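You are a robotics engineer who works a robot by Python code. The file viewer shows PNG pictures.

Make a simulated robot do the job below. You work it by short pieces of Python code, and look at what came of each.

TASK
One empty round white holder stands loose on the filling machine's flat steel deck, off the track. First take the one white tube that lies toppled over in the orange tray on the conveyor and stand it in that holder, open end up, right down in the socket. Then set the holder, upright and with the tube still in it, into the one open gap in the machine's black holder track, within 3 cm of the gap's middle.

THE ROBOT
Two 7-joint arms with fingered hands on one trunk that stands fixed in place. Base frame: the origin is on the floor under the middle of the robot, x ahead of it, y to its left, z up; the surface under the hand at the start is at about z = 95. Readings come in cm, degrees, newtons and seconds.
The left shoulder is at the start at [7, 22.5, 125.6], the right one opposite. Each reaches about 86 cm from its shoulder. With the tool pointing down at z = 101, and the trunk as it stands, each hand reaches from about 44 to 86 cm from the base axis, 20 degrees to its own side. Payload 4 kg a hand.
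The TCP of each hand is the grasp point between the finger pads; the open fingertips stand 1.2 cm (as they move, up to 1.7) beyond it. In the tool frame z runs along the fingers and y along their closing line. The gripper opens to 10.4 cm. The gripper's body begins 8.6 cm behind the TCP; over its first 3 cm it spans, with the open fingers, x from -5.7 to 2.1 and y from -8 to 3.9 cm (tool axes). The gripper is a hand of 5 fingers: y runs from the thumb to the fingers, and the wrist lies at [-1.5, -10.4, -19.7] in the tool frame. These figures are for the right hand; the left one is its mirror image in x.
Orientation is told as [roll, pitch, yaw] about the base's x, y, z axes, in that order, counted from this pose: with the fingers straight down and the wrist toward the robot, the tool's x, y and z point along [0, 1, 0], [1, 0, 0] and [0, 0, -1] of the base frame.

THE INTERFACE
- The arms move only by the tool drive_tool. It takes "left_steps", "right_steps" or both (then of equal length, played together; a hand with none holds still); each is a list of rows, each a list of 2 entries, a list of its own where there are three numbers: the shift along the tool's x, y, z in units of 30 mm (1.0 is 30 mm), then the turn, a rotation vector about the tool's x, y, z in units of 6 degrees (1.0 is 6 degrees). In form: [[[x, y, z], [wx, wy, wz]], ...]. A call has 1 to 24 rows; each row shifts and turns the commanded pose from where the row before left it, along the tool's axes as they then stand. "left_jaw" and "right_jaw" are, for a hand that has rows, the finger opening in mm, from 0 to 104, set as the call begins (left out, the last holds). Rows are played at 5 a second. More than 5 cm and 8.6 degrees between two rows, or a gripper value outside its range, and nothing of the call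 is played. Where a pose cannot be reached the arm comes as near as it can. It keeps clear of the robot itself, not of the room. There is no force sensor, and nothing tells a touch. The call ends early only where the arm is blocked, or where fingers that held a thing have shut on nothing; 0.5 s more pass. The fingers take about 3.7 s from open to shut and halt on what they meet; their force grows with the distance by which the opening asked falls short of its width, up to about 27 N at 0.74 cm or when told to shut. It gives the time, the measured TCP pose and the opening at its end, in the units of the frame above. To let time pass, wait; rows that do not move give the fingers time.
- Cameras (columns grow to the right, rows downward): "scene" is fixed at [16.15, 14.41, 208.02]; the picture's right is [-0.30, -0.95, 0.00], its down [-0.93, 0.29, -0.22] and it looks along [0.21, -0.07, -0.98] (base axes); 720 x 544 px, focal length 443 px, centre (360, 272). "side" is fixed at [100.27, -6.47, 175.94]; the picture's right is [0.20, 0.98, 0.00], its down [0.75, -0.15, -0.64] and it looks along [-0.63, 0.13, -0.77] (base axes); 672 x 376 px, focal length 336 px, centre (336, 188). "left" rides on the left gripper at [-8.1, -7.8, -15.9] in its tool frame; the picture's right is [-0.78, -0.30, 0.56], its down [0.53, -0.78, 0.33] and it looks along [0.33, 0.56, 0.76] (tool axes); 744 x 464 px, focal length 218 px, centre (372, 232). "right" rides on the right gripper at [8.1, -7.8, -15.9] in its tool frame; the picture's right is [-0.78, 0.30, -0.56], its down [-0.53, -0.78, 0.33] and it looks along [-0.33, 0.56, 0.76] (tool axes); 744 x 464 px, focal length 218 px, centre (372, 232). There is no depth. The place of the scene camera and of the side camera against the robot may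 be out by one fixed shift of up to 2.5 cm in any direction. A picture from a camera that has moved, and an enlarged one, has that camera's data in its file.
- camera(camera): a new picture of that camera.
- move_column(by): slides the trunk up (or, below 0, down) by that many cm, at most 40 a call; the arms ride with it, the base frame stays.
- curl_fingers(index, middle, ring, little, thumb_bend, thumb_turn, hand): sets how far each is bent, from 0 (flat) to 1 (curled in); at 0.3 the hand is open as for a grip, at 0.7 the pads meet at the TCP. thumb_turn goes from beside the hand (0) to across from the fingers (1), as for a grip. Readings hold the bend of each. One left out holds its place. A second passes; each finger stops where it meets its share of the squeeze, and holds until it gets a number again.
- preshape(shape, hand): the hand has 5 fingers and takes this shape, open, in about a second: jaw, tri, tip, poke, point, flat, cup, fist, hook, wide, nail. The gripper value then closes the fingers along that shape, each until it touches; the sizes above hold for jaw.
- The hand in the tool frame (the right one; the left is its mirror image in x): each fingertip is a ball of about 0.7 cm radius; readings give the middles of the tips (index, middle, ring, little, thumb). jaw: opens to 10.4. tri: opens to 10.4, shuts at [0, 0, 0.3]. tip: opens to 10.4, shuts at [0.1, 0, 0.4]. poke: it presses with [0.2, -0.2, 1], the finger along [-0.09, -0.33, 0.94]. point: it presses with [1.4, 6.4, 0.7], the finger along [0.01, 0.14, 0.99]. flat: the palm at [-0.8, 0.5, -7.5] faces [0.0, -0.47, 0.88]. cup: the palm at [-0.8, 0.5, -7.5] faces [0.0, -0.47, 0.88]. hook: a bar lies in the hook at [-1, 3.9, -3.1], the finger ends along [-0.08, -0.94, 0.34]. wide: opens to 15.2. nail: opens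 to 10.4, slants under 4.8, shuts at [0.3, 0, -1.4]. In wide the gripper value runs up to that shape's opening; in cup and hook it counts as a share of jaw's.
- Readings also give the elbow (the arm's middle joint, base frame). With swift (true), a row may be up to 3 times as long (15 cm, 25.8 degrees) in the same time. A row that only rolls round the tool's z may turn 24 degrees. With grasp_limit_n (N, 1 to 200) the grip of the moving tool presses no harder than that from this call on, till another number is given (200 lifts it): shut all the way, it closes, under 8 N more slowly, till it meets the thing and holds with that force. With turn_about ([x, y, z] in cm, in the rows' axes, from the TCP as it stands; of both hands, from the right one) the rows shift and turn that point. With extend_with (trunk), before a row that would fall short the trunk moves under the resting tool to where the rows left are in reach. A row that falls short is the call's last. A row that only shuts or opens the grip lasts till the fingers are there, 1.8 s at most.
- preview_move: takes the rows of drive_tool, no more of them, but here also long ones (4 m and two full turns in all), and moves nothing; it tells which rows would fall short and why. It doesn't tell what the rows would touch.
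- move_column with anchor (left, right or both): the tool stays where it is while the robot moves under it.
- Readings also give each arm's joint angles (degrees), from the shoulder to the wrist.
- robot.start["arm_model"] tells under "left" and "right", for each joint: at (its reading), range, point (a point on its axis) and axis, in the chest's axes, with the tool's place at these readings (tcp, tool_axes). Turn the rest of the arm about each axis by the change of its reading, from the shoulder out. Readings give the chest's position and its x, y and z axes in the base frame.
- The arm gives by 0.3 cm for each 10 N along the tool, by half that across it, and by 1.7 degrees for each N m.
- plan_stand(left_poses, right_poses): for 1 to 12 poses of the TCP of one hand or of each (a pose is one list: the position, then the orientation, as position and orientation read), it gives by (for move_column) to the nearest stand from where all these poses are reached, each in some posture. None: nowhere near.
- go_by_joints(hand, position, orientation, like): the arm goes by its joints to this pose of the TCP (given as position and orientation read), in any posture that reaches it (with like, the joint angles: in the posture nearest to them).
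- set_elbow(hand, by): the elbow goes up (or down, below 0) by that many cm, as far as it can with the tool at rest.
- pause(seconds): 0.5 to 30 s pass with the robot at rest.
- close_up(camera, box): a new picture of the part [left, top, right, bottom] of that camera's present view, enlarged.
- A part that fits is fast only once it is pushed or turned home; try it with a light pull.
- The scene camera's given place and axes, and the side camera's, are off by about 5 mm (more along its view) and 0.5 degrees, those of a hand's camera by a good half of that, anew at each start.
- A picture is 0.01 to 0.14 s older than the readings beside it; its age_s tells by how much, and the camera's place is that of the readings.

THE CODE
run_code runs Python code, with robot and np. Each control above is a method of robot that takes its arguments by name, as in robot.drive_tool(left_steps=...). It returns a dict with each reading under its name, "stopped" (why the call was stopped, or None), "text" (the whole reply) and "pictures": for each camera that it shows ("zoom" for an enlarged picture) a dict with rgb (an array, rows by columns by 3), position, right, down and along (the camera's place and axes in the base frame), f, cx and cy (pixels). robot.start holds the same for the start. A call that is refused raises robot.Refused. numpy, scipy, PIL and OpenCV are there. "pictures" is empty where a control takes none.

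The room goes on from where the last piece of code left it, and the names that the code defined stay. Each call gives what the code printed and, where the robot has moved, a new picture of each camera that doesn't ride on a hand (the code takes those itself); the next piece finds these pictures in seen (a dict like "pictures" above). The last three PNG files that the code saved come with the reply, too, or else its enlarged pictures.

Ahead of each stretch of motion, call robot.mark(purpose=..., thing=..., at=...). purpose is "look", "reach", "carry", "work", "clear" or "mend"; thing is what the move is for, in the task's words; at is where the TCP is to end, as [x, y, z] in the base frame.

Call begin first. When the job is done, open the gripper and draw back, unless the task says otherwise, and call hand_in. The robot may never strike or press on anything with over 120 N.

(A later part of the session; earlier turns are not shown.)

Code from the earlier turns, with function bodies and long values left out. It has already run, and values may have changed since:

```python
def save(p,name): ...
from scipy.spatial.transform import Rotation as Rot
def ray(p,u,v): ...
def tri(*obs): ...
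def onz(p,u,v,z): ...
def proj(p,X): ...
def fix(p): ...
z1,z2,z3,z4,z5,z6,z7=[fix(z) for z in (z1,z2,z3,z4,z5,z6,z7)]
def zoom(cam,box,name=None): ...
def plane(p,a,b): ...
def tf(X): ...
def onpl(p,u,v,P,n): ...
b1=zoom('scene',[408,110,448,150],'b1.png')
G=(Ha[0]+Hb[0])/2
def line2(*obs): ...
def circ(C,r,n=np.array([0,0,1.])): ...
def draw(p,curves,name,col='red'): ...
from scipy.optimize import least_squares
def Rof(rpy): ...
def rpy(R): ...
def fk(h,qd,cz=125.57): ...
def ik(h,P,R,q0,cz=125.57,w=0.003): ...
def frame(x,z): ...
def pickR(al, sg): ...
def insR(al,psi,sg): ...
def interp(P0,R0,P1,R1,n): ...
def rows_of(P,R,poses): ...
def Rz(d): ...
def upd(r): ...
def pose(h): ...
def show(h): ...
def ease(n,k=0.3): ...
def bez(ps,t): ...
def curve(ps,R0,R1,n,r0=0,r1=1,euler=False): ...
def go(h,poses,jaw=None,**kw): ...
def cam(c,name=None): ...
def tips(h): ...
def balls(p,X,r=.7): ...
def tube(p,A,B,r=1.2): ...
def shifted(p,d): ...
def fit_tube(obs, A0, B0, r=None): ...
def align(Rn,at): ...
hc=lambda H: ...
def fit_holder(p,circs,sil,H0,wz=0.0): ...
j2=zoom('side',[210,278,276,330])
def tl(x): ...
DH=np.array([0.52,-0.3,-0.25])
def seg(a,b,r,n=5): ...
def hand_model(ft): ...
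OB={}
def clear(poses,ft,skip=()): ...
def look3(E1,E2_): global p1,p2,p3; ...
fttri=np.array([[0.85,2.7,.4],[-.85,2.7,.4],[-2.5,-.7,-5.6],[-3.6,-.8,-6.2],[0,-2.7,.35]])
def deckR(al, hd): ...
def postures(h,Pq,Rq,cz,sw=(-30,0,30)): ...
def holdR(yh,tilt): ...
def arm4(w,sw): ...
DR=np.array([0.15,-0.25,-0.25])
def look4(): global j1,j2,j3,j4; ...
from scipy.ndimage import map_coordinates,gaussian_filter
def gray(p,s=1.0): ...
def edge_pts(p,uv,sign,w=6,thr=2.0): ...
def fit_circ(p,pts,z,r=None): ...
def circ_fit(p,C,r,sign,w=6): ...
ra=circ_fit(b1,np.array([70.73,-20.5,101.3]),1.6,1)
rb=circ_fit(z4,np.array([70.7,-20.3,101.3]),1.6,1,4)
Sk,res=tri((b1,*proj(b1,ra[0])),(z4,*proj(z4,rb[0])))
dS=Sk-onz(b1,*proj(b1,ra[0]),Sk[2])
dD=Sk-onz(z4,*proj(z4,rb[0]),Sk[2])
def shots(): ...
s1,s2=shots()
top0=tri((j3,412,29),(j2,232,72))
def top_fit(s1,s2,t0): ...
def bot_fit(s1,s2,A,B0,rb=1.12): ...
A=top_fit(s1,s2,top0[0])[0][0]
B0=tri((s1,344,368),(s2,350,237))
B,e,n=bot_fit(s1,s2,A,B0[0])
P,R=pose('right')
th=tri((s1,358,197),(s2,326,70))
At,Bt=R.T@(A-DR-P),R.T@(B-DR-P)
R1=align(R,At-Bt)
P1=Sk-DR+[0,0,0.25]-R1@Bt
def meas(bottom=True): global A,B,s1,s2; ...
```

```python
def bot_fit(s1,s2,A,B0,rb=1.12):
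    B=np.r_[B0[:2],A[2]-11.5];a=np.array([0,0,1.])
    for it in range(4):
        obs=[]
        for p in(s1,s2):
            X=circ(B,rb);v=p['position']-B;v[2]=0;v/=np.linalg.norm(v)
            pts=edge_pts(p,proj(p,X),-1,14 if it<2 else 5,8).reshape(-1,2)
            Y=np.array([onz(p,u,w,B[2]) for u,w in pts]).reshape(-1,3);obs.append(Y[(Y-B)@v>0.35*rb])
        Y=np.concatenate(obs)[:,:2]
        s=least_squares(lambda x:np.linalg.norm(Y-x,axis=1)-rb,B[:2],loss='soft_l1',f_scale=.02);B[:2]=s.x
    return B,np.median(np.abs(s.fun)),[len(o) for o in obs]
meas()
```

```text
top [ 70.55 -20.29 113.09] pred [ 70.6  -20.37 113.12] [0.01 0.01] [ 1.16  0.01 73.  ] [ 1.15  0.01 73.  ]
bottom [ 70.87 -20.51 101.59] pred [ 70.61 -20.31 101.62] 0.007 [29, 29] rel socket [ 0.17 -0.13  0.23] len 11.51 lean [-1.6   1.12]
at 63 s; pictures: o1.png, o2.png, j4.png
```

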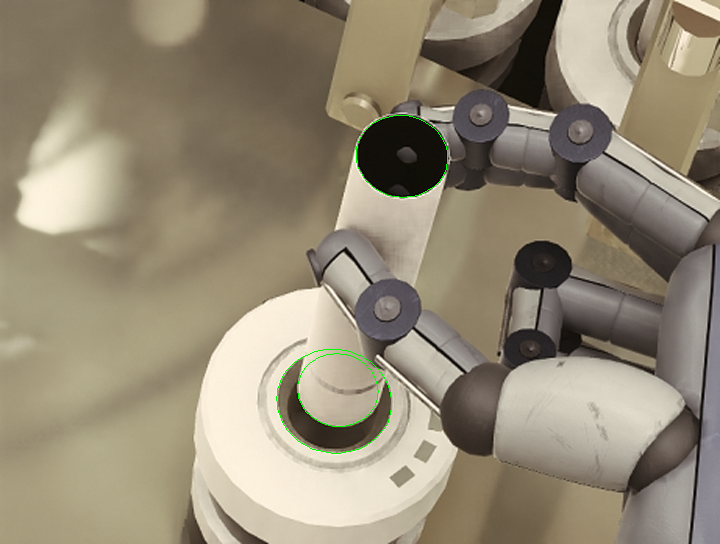

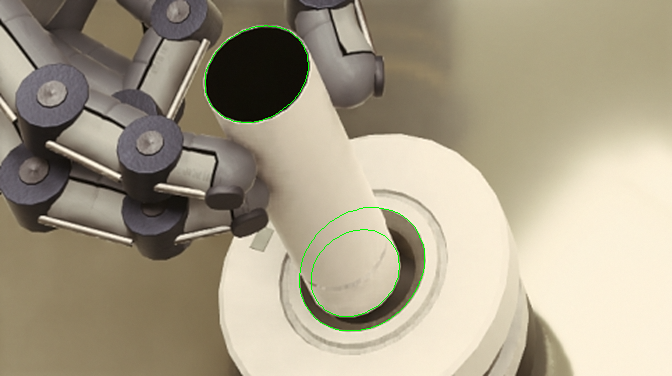

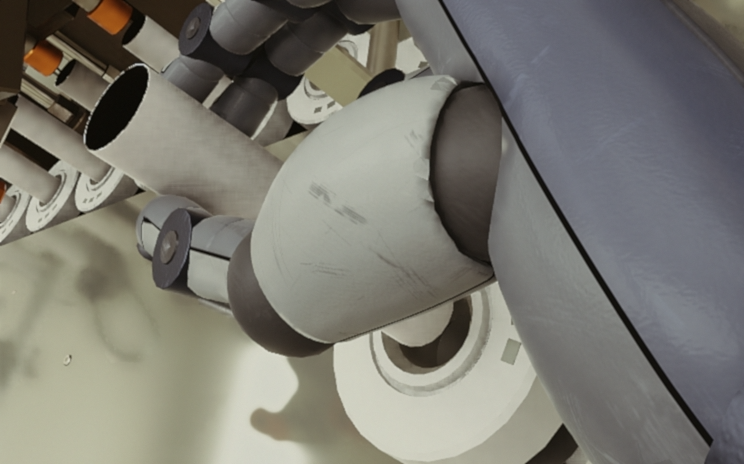

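```python
robot.mark(purpose='carry',thing='the white tube, down into the socket of the holder',at=[70.45,-20.35,108.5])
P,R=pose('right');go('right',[(P+[0,0,-.3],R),(P+[0,0,-.6],R)]);meas()
```

```text
t 63.4 stopped None
  position [70.51, -20.51, 110.48]
  orientation [86.0, -2.3, -51.8]
  grip_width 1.87
  bend [0.64, 0.63, 1.0, 1.0, 0.61, 1.0]
  fingertips [[0.96, 1.57, 0.44], [-0.82, 1.47, 0.37], [-2.46, -0.5, -6.4], [-3.76, -0.64, -6.87], [0.07, -2.08, 0.31]]
  joint angles [70.6, 38.1, -117.1, 80.9, 140.8, 59.3, 43.0]
  elbow [31.97, -41.45, 130.09]
  chest [0.1, -0.03, 139.99]
  err [ 0.07 -0.17  0.09]
top [ 70.54 -20.33 112.73] pred [ 70.67 -20.53 112.61] [0.01 0.01] [ 1.16  0.01 73.  ] [ 1.14  0.01 73.  ]
bottom [ 70.99 -20.46 101.23] pred [ 70.69 -20.51 101.11] 0.008 [29, 29] rel socket [ 0.29 -0.08 -0.13] len 11.51 lean [-2.24  0.66]
at 63 s; pictures: scene, side, o1.png, o2.png, j4.png
```

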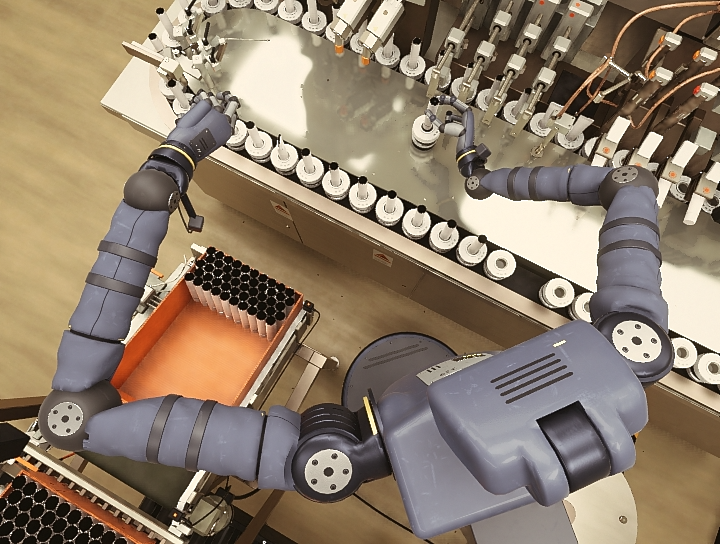

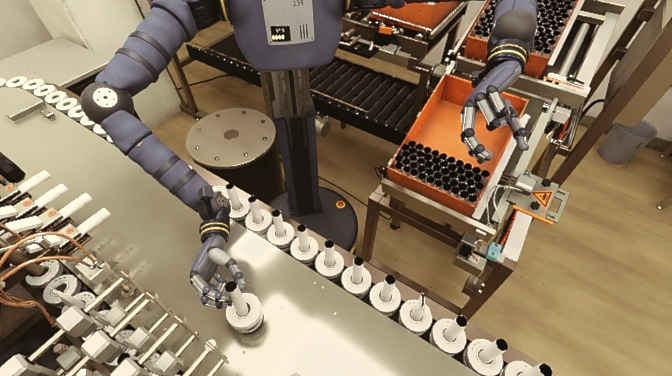

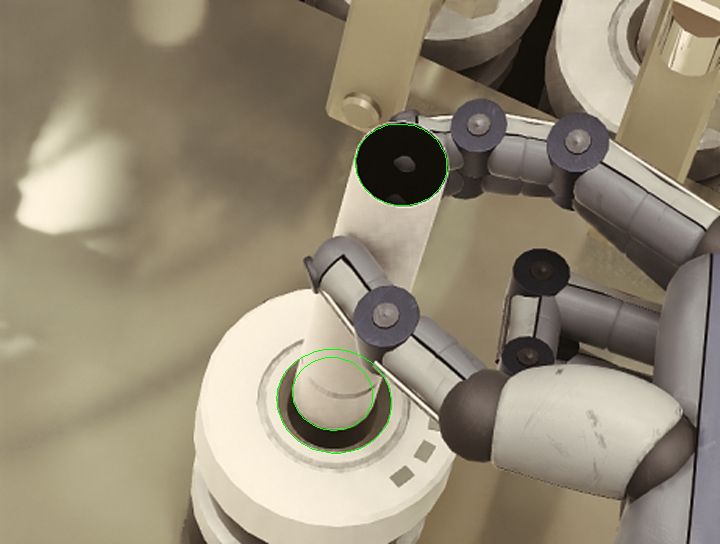

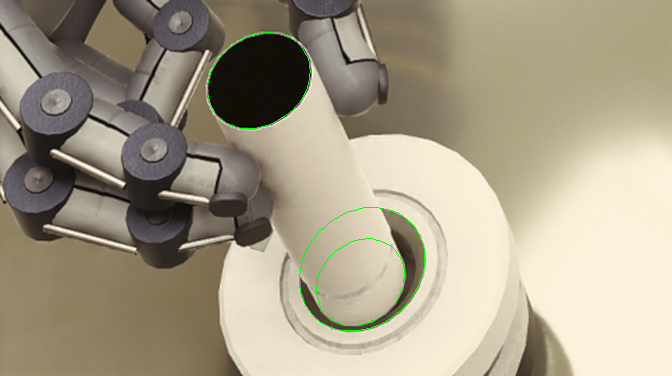

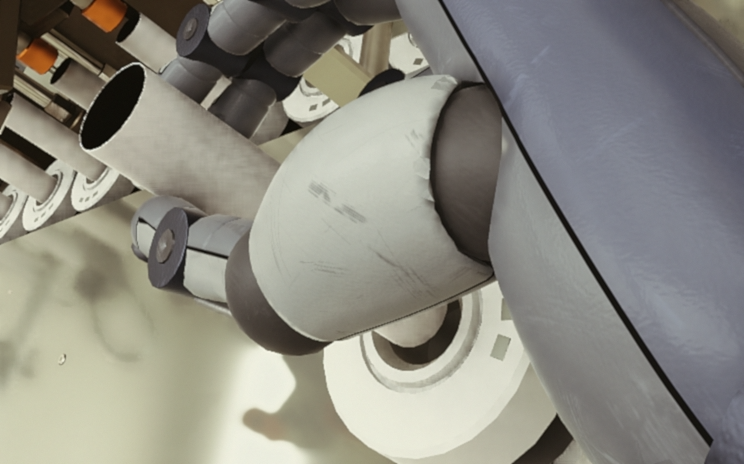

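```python
def recentre(dz,n=2,gain=1.0):
    global At,Bt
    P,R=pose('right');At,Bt=R.T@(A-DR-P),R.T@(B-DR-P)
    R1=align(R,At-Bt);R1=Rot.from_rotvec(gain*Rot.from_matrix(R1@R.T).as_rotvec()).as_matrix()@R
    P1=np.r_[B[:2]+gain*(Sk-B)[:2],B[2]+dz]-DR-R1@Bt
    go('right',interp(P,R,P1,R1,n))
recentre(0.1,3);meas()
```

```text
t 64.3 stopped None
  position [70.5, -20.36, 110.42]
  orientation [84.5, -0.6, -51.6]
  grip_width 1.86
  bend [0.64, 0.63, 1.0, 1.0, 0.61, 1.0]
  fingertips [[0.96, 1.57, 0.44], [-0.96, 1.53, 0.44], [-2.46, -0.5, -6.4], [-3.76, -0.64, -6.87], [0.07, -2.08, 0.31]]
  joint angles [71.5, 38.7, -116.9, 82.2, 143.3, 57.5, 41.4]
  elbow [32.26, -41.53, 130.77]
  chest [0.1, -0.03, 139.99]
  err [-0.07  0.18 -0.16]
top [ 70.57 -20.24 112.73] pred [ 70.62 -20.19 112.68] [0.01 0.01] [ 1.16  0.01 73.  ] [ 1.14  0.01 73.  ]
bottom [ 70.98 -20.47 101.23] pred [ 70.63 -20.24 101.17] 0.008 [29, 29] rel socket [ 0.29 -0.09 -0.13] len 11.51 lean [-2.06  1.13]
at 64 s; pictures: scene, side, o1.png, o2.png, j4.png
```

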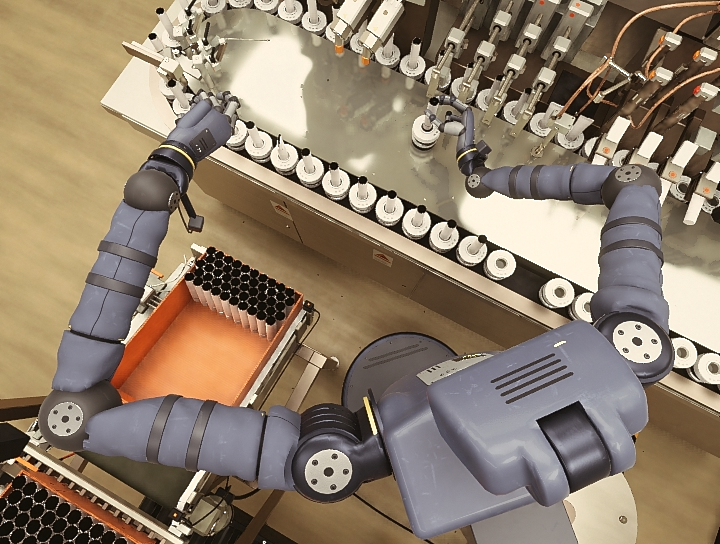

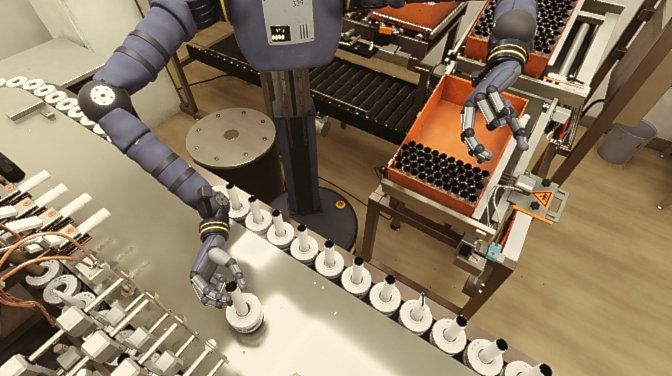

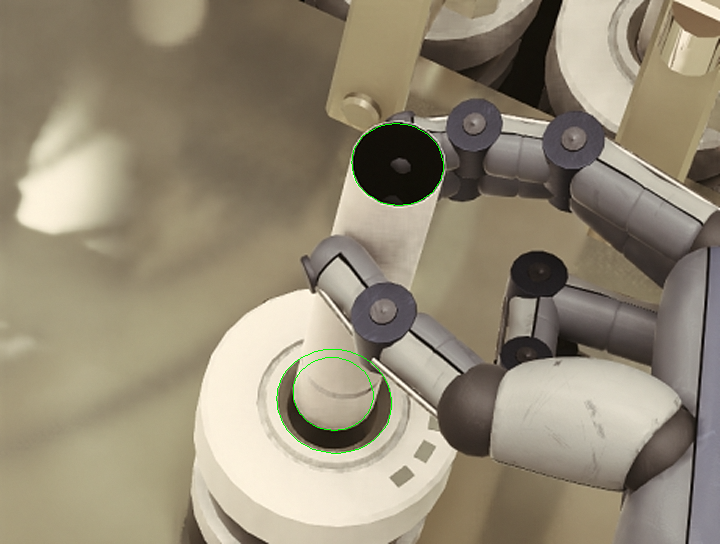

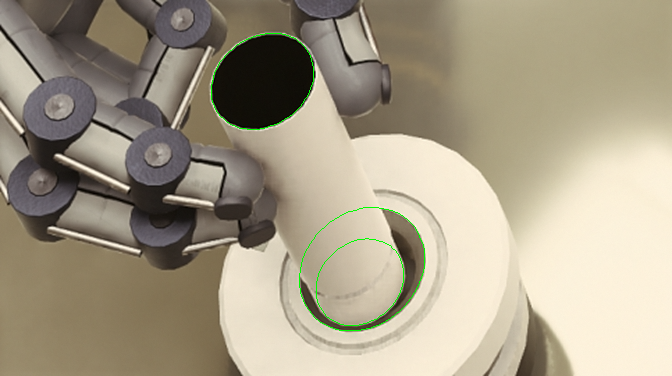

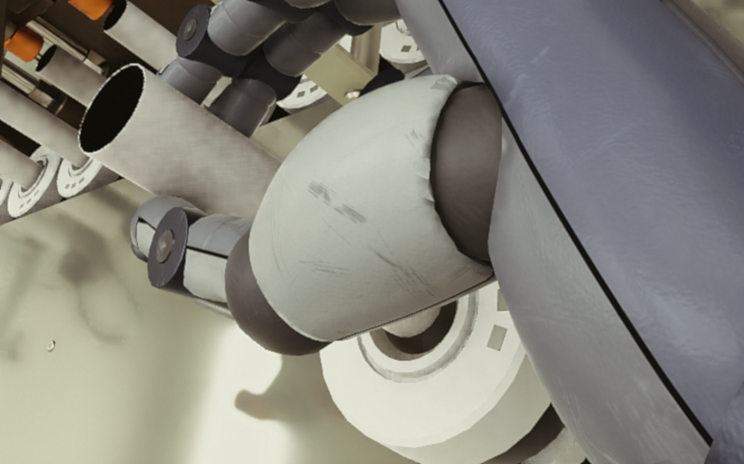

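```python
P,R=pose('right');go('right',[(P+[0,0,.15],R),(P+[0,0,.3],R)]);meas()
```

```text
t 64.9 stopped None
  position [70.57, -20.45, 110.76]
  orientation [84.4, -0.7, -51.6]
  grip_width 1.86
  bend [0.64, 0.63, 1.0, 1.0, 0.61, 1.0]
  fingertips [[0.96, 1.57, 0.44], [-0.96, 1.53, 0.44], [-2.46, -0.5, -6.4], [-3.76, -0.64, -6.87], [0.07, -2.08, 0.31]]
  joint angles [71.9, 39.1, -116.8, 82.7, 143.6, 57.3, 40.9]
  elbow [32.26, -41.94, 130.99]
  chest [0.15, -0.04, 139.98]
  err [ 0.07 -0.09  0.04]
top [ 70.67 -20.37 112.98] pred [ 70.69 -20.28 113.02] [0.01 0.01] [ 1.16  0.01 73.  ] [ 1.15  0.01 73.  ]
bottom [ 70.97 -20.59 101.48] pred [ 70.69 -20.36 101.51] 0.007 [29, 29] rel socket [ 0.28 -0.2   0.12] len 11.51 lean [-1.49  1.06]
at 65 s; pictures: scene, side, o1.png, o2.png, j4.png
```

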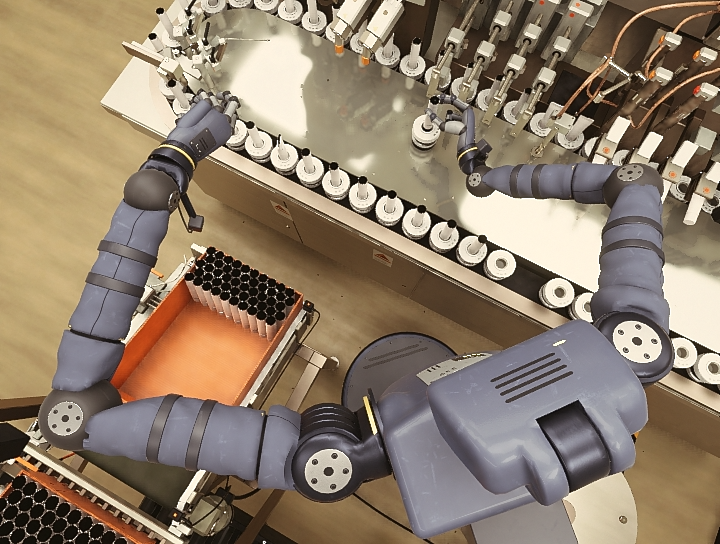

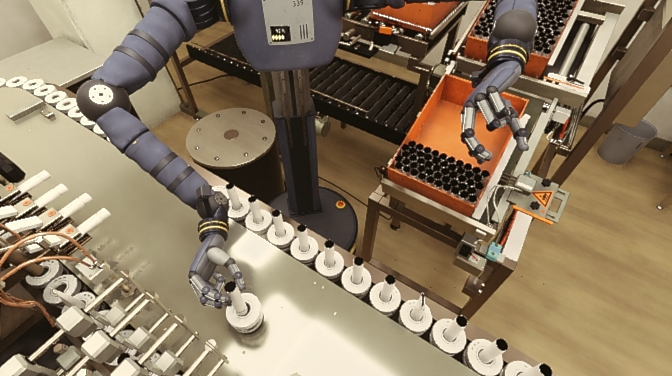

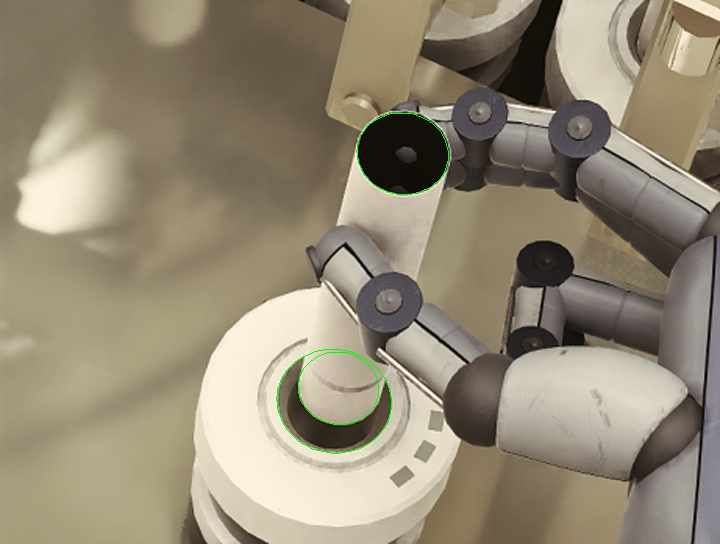

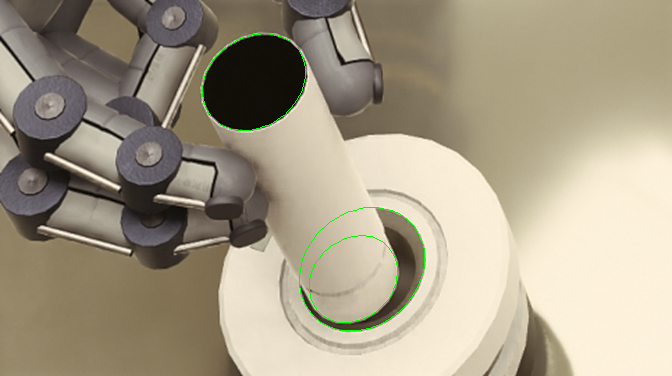

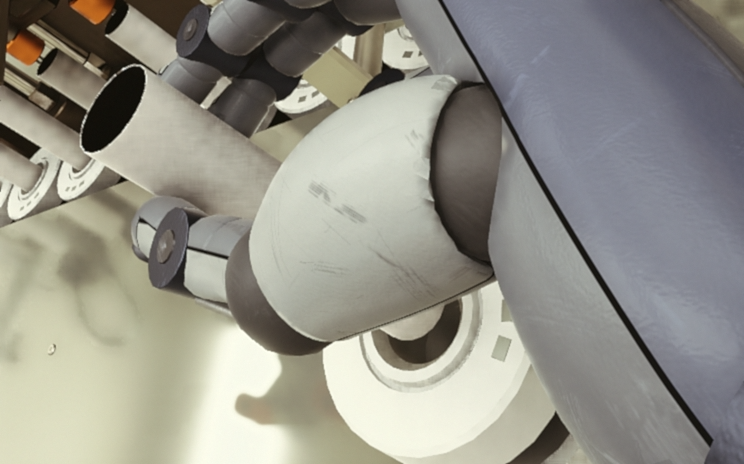

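```python
def nudge(d,n=2):
    P,R=pose('right');go('right',interp(P,R,P+np.array(d),R,n))
nudge([-0.28,0.2,-0.1]);meas()
```

```text
t 65.8 stopped None
  position [70.17, -20.24, 110.77]
  orientation [84.4, -0.6, -51.6]
  grip_width 1.86
  bend [0.64, 0.63, 1.0, 1.0, 0.61, 1.0]
  fingertips [[0.96, 1.57, 0.44], [-0.96, 1.53, 0.44], [-2.46, -0.5, -6.4], [-3.76, -0.64, -6.87], [0.07, -2.08, 0.31]]
  joint angles [71.7, 39.1, -116.7, 83.3, 143.7, 57.9, 40.5]
  elbow [31.84, -41.77, 130.64]
  chest [0.14, -0.03, 139.99]
  err [-0.12  0.01  0.11]
top [ 70.41 -20.07 112.97] pred [ 70.3  -20.07 113.03] [0.01 0.01] [ 1.16  0.   73.  ] [ 1.15  0.01 73.  ]
bottom [ 70.71 -20.27 101.47] pred [ 70.28 -20.13 101.52] 0.008 [29, 29] rel socket [0.02 0.11 0.11] len 11.51 lean [-1.51  1.  ]
at 66 s; pictures: scene, side, o1.png, o2.png, j4.png
```

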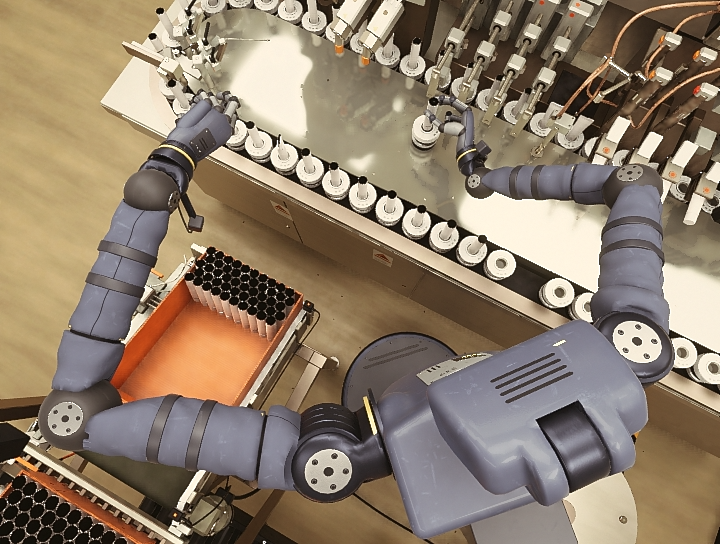

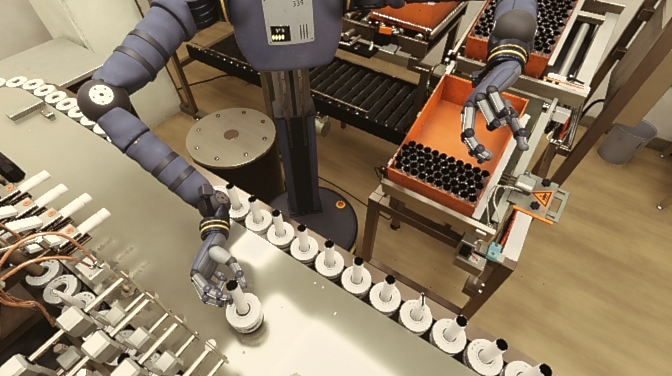

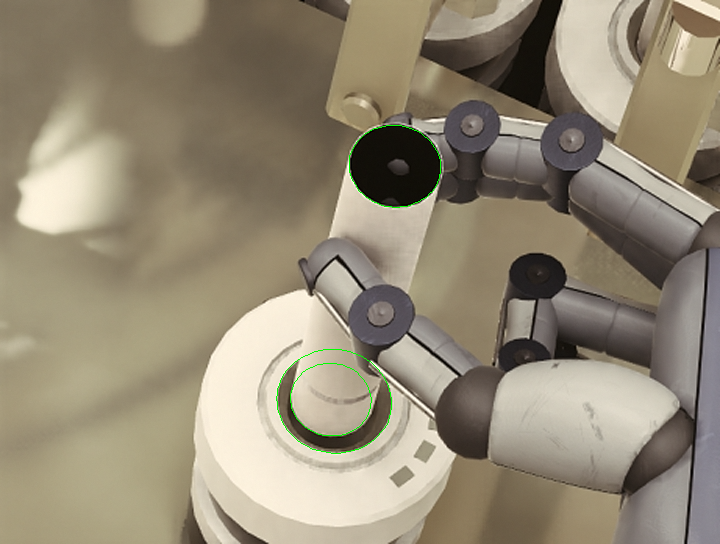

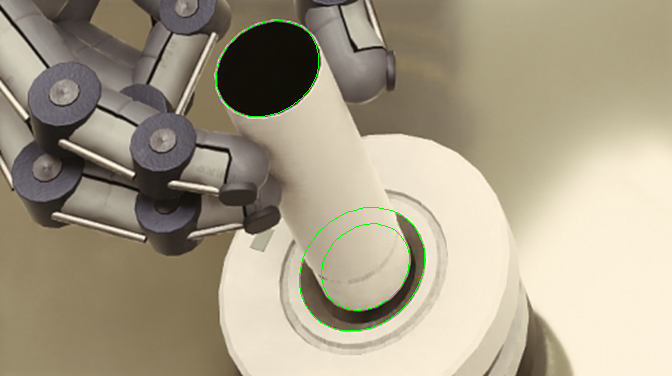

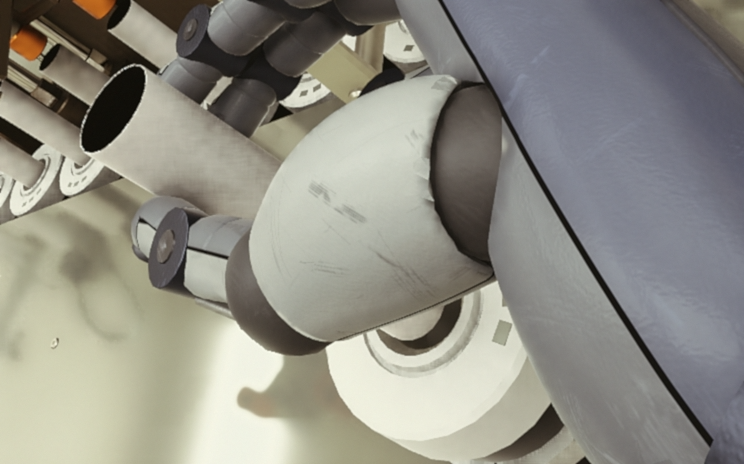

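```python
nudge([-0.02,-0.08,-0.55]);meas()
```

```text
t 66.4 stopped None
  position [70.22, -20.31, 110.26]
  orientation [84.5, -0.6, -51.6]
  grip_width 1.86
  bend [0.64, 0.63, 1.0, 1.0, 0.61, 1.0]
  fingertips [[0.96, 1.57, 0.44], [-0.96, 1.53, 0.44], [-2.46, -0.5, -6.4], [-3.76, -0.64, -6.87], [0.07, -2.08, 0.31]]
  joint angles [71.8, 38.5, -118.0, 82.4, 143.4, 58.2, 41.9]
  elbow [32.42, -41.67, 130.66]
  chest [0.15, -0.04, 139.96]
  err [0.07 0.01 0.04]
top [ 70.38 -20.17 112.45] pred [ 70.34 -20.14 112.52] [0.01 0.01] [ 1.16  0.   73.  ] [ 1.15  0.01 73.  ]
bottom [ 70.69 -20.37 100.95] pred [ 70.35 -20.19 101.01] 0.008 [29, 29] rel socket [ 0.    0.01 -0.41] len 11.51 lean [-1.54  0.98]
at 66 s; pictures: scene, side, o1.png, o2.png, j4.png
```

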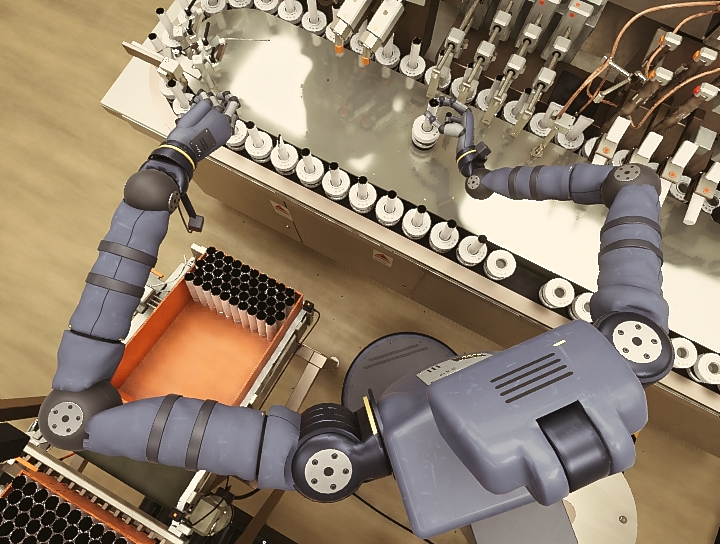

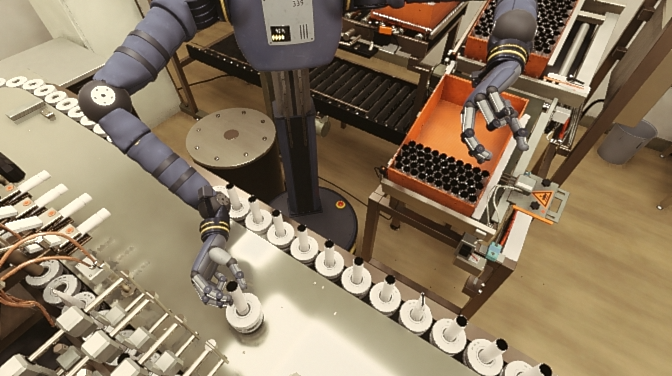

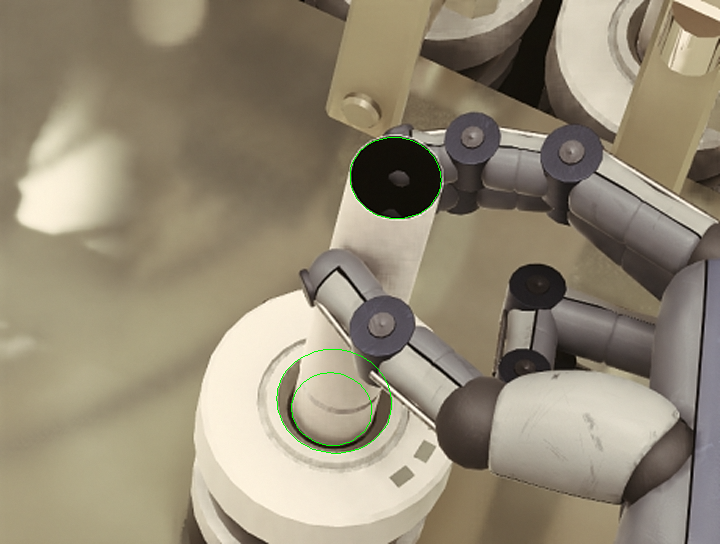

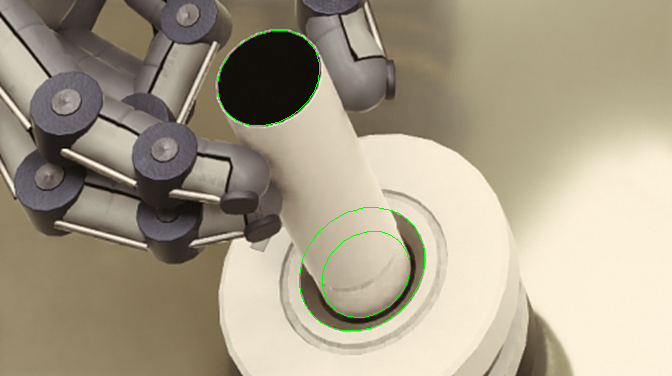

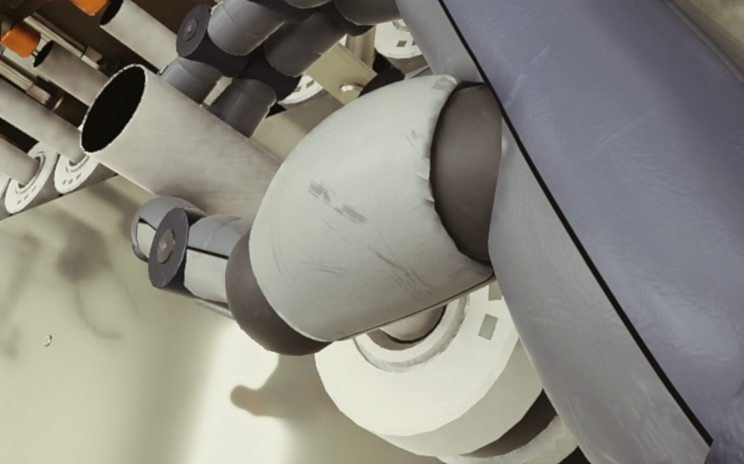

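```python
z0=A[2];nudge([0.01,-0.01,-0.6]);meas(False);print('followed',z0-A[2])
if z0-A[2]>0.47:
    z0=A[2];nudge([0.1,-0.07,-0.7]);meas(False);print('followed',z0-A[2])
```

```text
t 67.1 stopped None
  position [70.25, -20.19, 109.48]
  orientation [84.4, -0.7, -51.6]
  grip_width 1.86
  bend [0.64, 0.63, 1.0, 1.0, 0.61, 1.0]
  fingertips [[0.96, 1.57, 0.44], [-0.96, 1.53, 0.44], [-2.46, -0.5, -6.4], [-3.76, -0.64, -6.87], [0.07, -2.08, 0.31]]
  joint angles [70.8, 37.9, -117.8, 81.3, 142.9, 58.4, 42.4]
  elbow [32.42, -41.29, 130.05]
  chest [0.11, 0.06, 140.07]
  err [ 0.02  0.13 -0.18]
top [ 70.37 -20.07 111.74] pred [ 70.37 -20.02 111.74] [0.01 0.01] [ 1.16  0.01 73.  ] [ 1.15  0.01 73.  ]
followed 0.7138306266868142
t 67.8 stopped None
  position [70.3, -20.24, 108.78]
  orientation [84.5, -0.6, -51.6]
  grip_width 1.86
  bend [0.64, 0.63, 1.0, 1.0, 0.61, 1.0]
  fingertips [[0.96, 1.57, 0.44], [-0.96, 1.53, 0.44], [-2.46, -0.5, -6.4], [-3.76, -0.64, -6.87], [0.07, -2.08, 0.31]]
  joint angles [69.9, 37.3, -117.6, 79.9, 142.0, 58.1, 43.3]
  elbow [32.17, -40.82, 129.77]
  chest [0.11, 0.07, 140.07]
  err [-0.05  0.02  0.  ]
top [ 70.43 -20.16 111.02] pred [ 70.42 -20.07 111.04] [0.01 0.01] [ 1.16  0.01 73.  ] [ 1.15  0.01 73.  ]
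followed 0.7194393595943609
at 68 s; pictures: scene, side, o1.png, o2.png, j4.png
```

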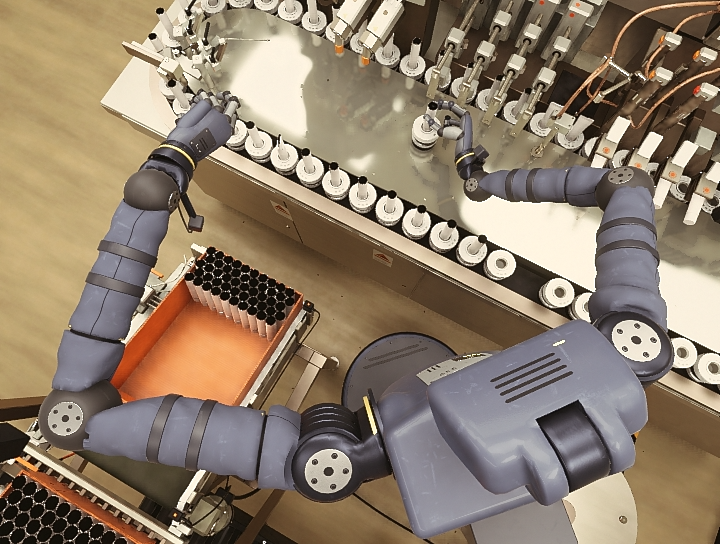

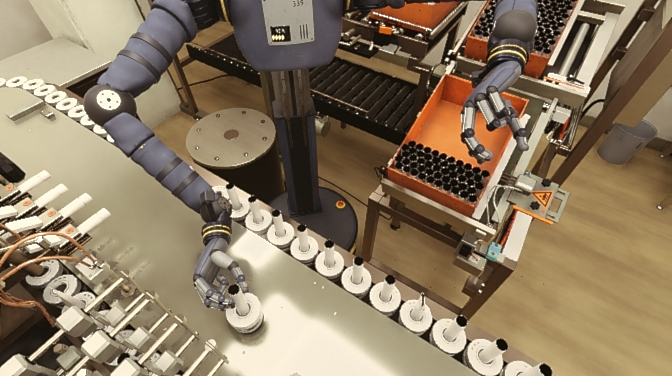

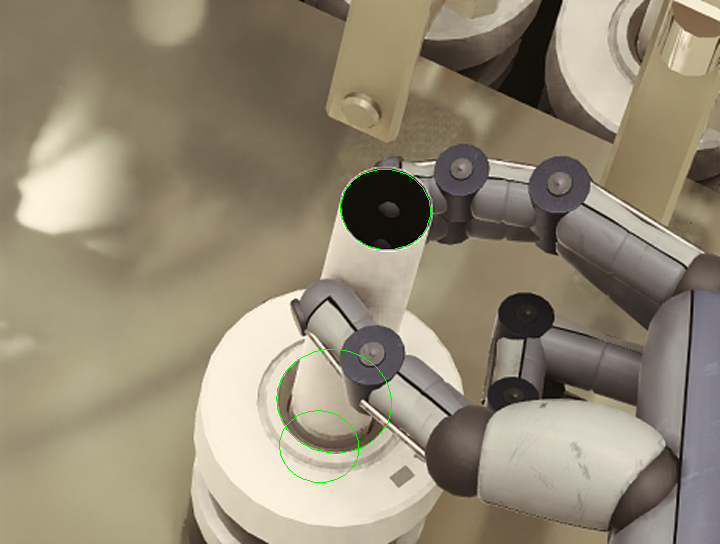

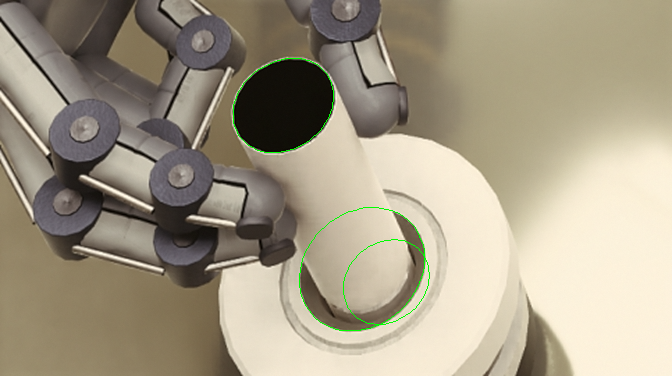

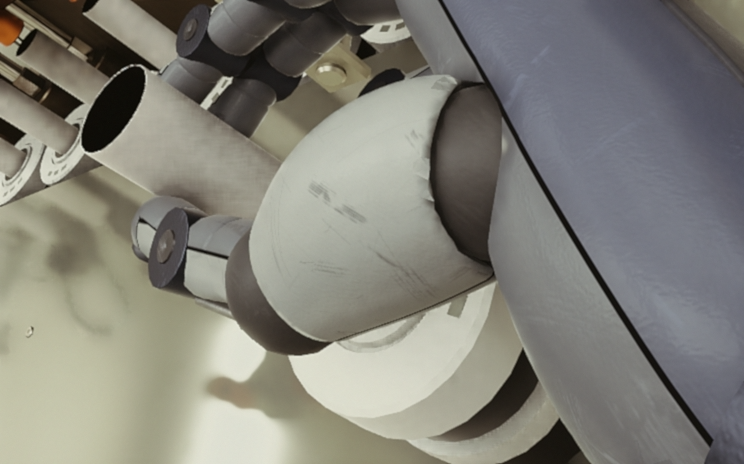

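```python
z0=A[2];nudge([0.1,-0.08,-0.6]);meas(False);print('followed',z0-A[2],'top over rim',A[2]-Sk[2])
```

```text
t 68.7 stopped None
  position [70.36, -20.24, 108.29]
  orientation [84.5, -0.7, -51.6]
  grip_width 1.86
  bend [0.64, 0.63, 1.0, 1.0, 0.61, 1.0]
  fingertips [[0.96, 1.57, 0.44], [-0.96, 1.53, 0.44], [-2.46, -0.5, -6.4], [-3.76, -0.64, -6.87], [0.07, -2.08, 0.31]]
  joint angles [69.2, 36.9, -117.5, 78.8, 141.4, 58.0, 44.0]
  elbow [32.23, -40.84, 129.41]
  chest [0.06, 0.08, 140.07]
  err [-0.04  0.08  0.11]
top [ 70.48 -20.24 110.59] pred [ 70.48 -20.07 110.55] [0. 0.] [ 1.15  0.01 73.  ] [ 1.15  0.01 73.  ]
followed 0.43195921484256417 top over rim 9.22646234003598
at 69 s; pictures: scene, side, o1.png, o2.png, j4.png
```

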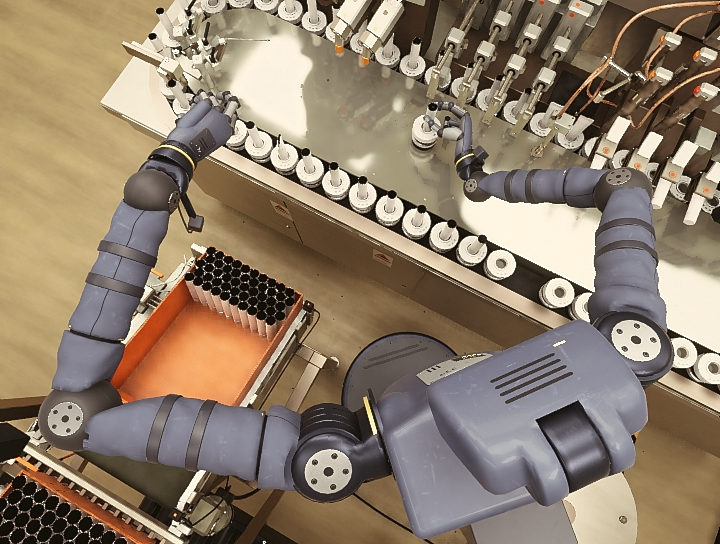

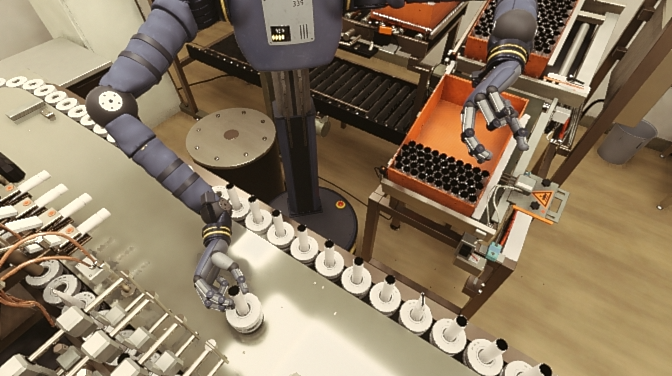

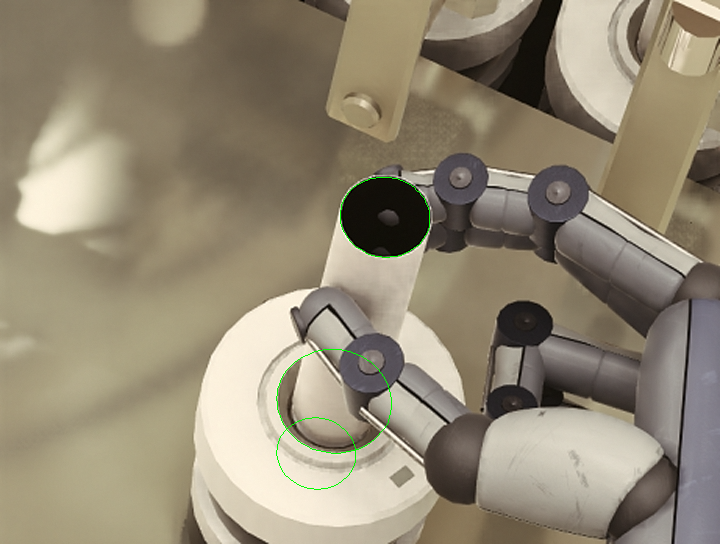

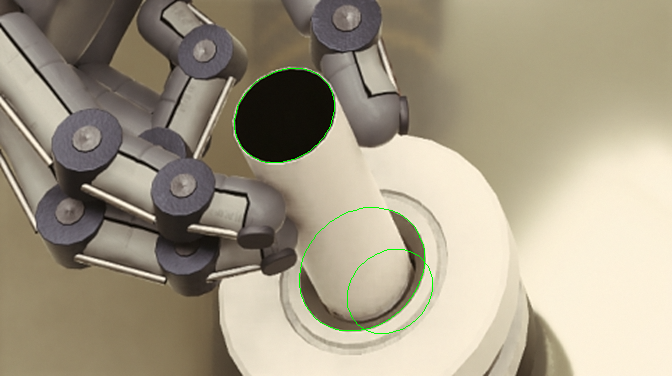

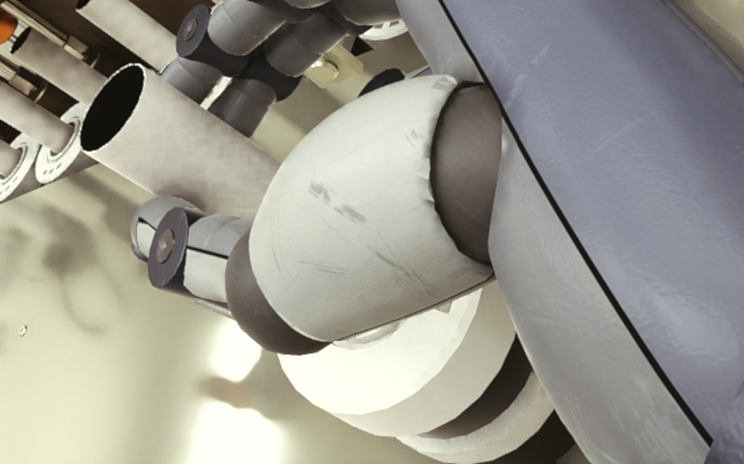

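```python
robot.mark(purpose='clear',thing='the white tube standing in the holder',at=[float(v) for v in pose('right')[0]])
upd(robot.drive_tool(right_steps=[[[0,0,0],[0,0,0]]],right_jaw=42));show('right');meas(False);print('top over rim',A-Sk)
```

```text
t 70.2 stopped None
  position [70.4, -20.33, 108.14]
  orientation [84.4, -0.6, -51.6]
  grip_width 4.16
  bend [0.54, 0.54, 0.97, 0.98, 0.54, 1.0]
  fingertips [[0.93, 2.76, 0.33], [-0.88, 2.83, 0.34], [-2.45, -0.59, -5.85], [-3.65, -0.69, -6.45], [0.02, -2.9, 0.35]]
  joint angles [69.2, 36.9, -117.5, 78.8, 141.4, 58.0, 44.0]
  elbow [32.37, -40.71, 129.49]
  chest [0.1, 0.07, 140.07]
top [ 70.7  -20.46 110.56] pred [ 70.53 -20.16 110.4 ] [0.01 0.01] [ 1.15  0.   73.  ] [ 1.16  0.01 73.  ]
top over rim [ 0.01 -0.08  9.2 ]
at 70 s; pictures: scene, side, o1.png, o2.png, j4.png
```

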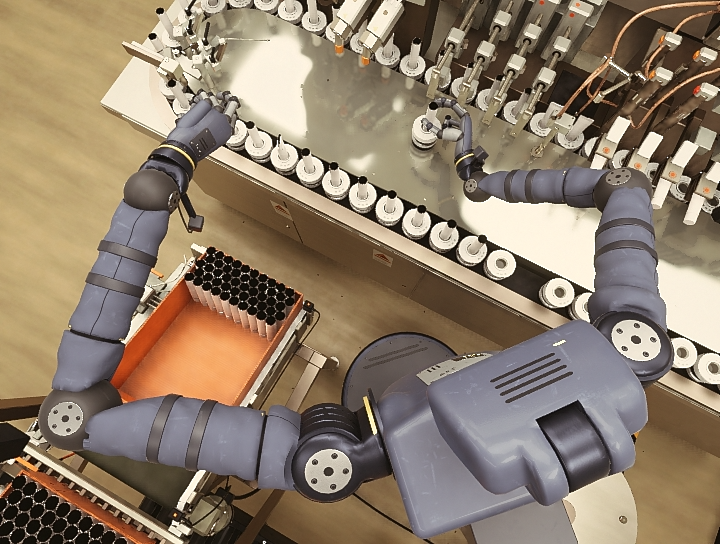

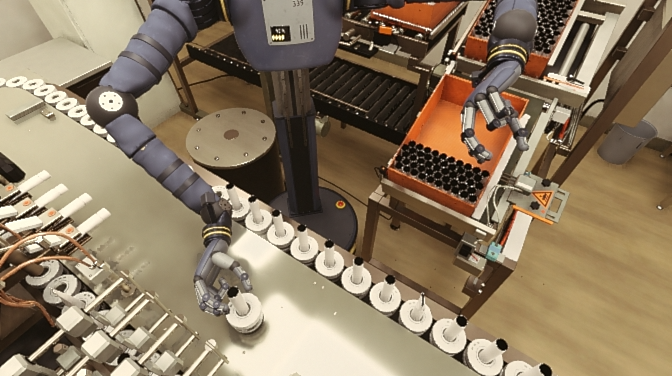

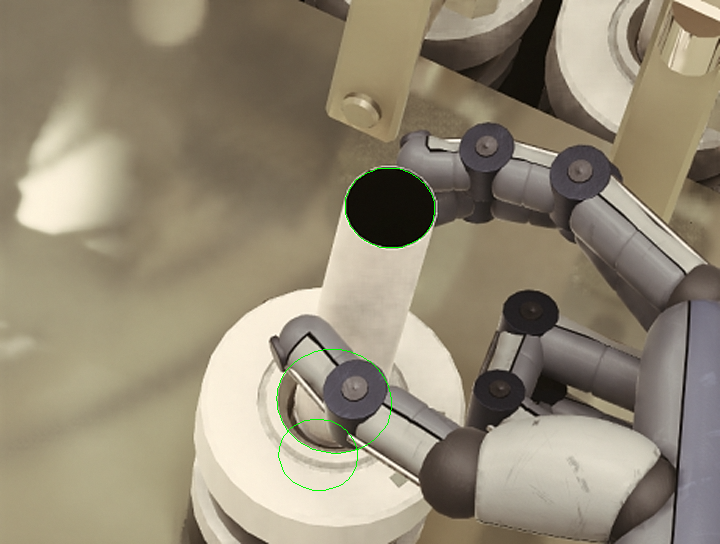

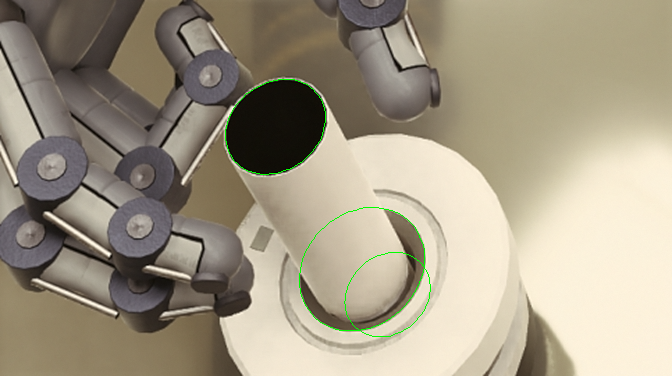

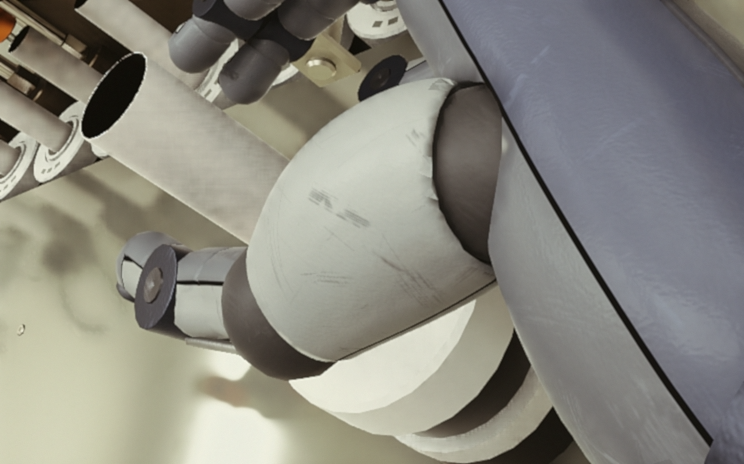

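```python
DR=np.array([0.2,-0.25,-0.3]);DH0=DH
Hr=Sk-DR   # rim centre in the right arm's readings
OB['tube']=seg(Hr,Hr+[0,0,8.6],1.2,12)
def fto(w):
    f_=fttri.copy();f_[:2,1]=w/2+.72;f_[4,1]=-w/2-.75;return f_
def clear_t(poses,ws,skip=()):
    out={}
    for i,(p,w) in enumerate(zip(poses,ws)):
        for k,v in clear([p],fto(w),skip).items():
            if k not in out or v[0]<out[k][0]: out[k]=(v[0],v[1],i)
    return out
TILT=30
P,R=pose('right');Rh=holdR(15,TILT);Ct=np.array([0,0,0.35])
Ph=Hr+[0,0,-0.1-0.95]-Rh@Ct;xh=Rz(15)@[0,1,0]
Ppre=Ph+[0,0,2.6]-0.8*xh
ps=curve([P,P+[-6,-2,1],Ppre+[-4,0,5],Ppre],R,Rh,18,0.12,0.95,euler=True)
ws=np.minimum(9.6,4.2+2.7*0.2*(np.arange(18)+2))
print(clear_t(ps,ws),clear_t([(Ph,Rh)],[9.6]))
Gr=G-DR;Rgap=holdR(183,TILT);Pgap=Gr+[0,0,-1.05]-Rgap@Ct
postures('right',Ph,Rh,140,sw=(0,30));postures('right',Pgap,Rgap,140,sw=(0,30,60));postures('right',Pgap+[0,0,8],Rgap,140,sw=(0,30,60));print(clear_t([(Pgap,Rgap)],[7.4],('tube','holder')))
lift=np.array([0,0,2.0])
way=[(Ph+lift,15),(Ph+lift+[-8,-1,0],25),(np.r_[54,-23.5,Ph[2]+2],50),(np.r_[46,-28,Ph[2]+2],85),(np.r_[38,-32,Ph[2]+2],125),(np.r_[31,-34,Ph[2]+2],160),(np.r_[Pgap[:2],Ph[2]+2],183)]
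cp=[(p,holdR(y_,TILT)) for p,y_ in way]
print(robot.preview_move(right_steps=rows_of(P,R,ps[1::2]+[(Ph,Rh)]+cp+[(Pgap,Rgap)]))['text'])
print(robot.preview_move(right_steps=rows_of(P,R,ps))['text'],np.linalg.norm(np.array(rows_of(P,R,ps)),axis=2).max(0)*[3,6])
```

```text
{'br': (-1.6, 'palm', 13), 'sensor': (13.6, 'fing', 16), 'track': (4.8, 'wrist', 2), 'holder': (1.6, 'thumb', 17), 'tube': (1.3, 'thumb', 0)} {'br': (-0.6, 'palm', 0), 'sensor': (14.4, 'fing', 0), 'track': (18.0, 'thumb', 0), 'holder': (0.7, 'thumb', 0), 'tube': (1.7, 'palm', 0)}
  sw 0 d 61.9 [ 66.  29. -85.  38. 127. -40. -23.] [-53.  40. 157.] elbow [ 34. -37. 128.] wrist [ 63. -34. 117.]
  sw 30 d 61.9 [  77.   27. -119.   38.  167.  -35.  -37.] [-13.  35. 143.] elbow [ 36. -36. 132.] wrist [ 63. -34. 117.]
  sw 0 d 40.4 [  46.   51.  -92.  109.   72. -108. -107.] [-108.  108.   73.] elbow [ 23. -47. 124.] wrist [ 35. -22. 111.]
  sw 30 d 40.4 [  78.   42. -134.  109.   89.  -83. -103.] [-91.  83.  77.] elbow [ 32. -43. 133.] wrist [ 35. -22. 111.]
  sw 60 d 40.4 [  93.   22. -160.  109.  107.  -58. -107.] [-73.  58.  73.] elbow [ 38. -34. 140.] wrist [ 35. -22. 111.]
  sw 0 d 35.2 [  55.   56.  -92.  121.   82. -114. -101.] [-98. 114.  79.] elbow [ 23. -49. 129.] wrist [ 35. -22. 119.]
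  sw 30 d 35.2 [  92.   45. -137.  121.   96.  -87. -101.] [-84.  87.  79.] elbow [ 31. -45. 139.] wrist [ 35. -22. 119.]
  sw 60 d 35.2 [ 107.   23. -162.  121.  112.  -61. -108.] [-68.  61.  72.] elbow [ 37. -35. 147.] wrist [ 35. -22. 119.]
{'br': (23.7, 'cam', 0), 'sensor': (47.1, 'wrist', 0), 'track': (1.0, 'ring', 0)}
every row is in reach
right fingertips at the last pose, as now bent (base frame): [[22.7, -34.3, 94.9], [22.6, -32.7, 94.0], [25.8, -28.1, 98.6], [25.9, -26.8, 98.5], [28.4, -33.2, 94.6]]
every row is in reach
right fingertips at the last pose, as now bent (base frame): [[73.2, -19.5, 103.6], [73.6, -21.0, 102.7], [71.4, -26.2, 107.3], [71.7, -27.6, 107.2], [67.9, -21.8, 103.3]] [0.72 7.32]
at 70 s; pictures: scene, side
```

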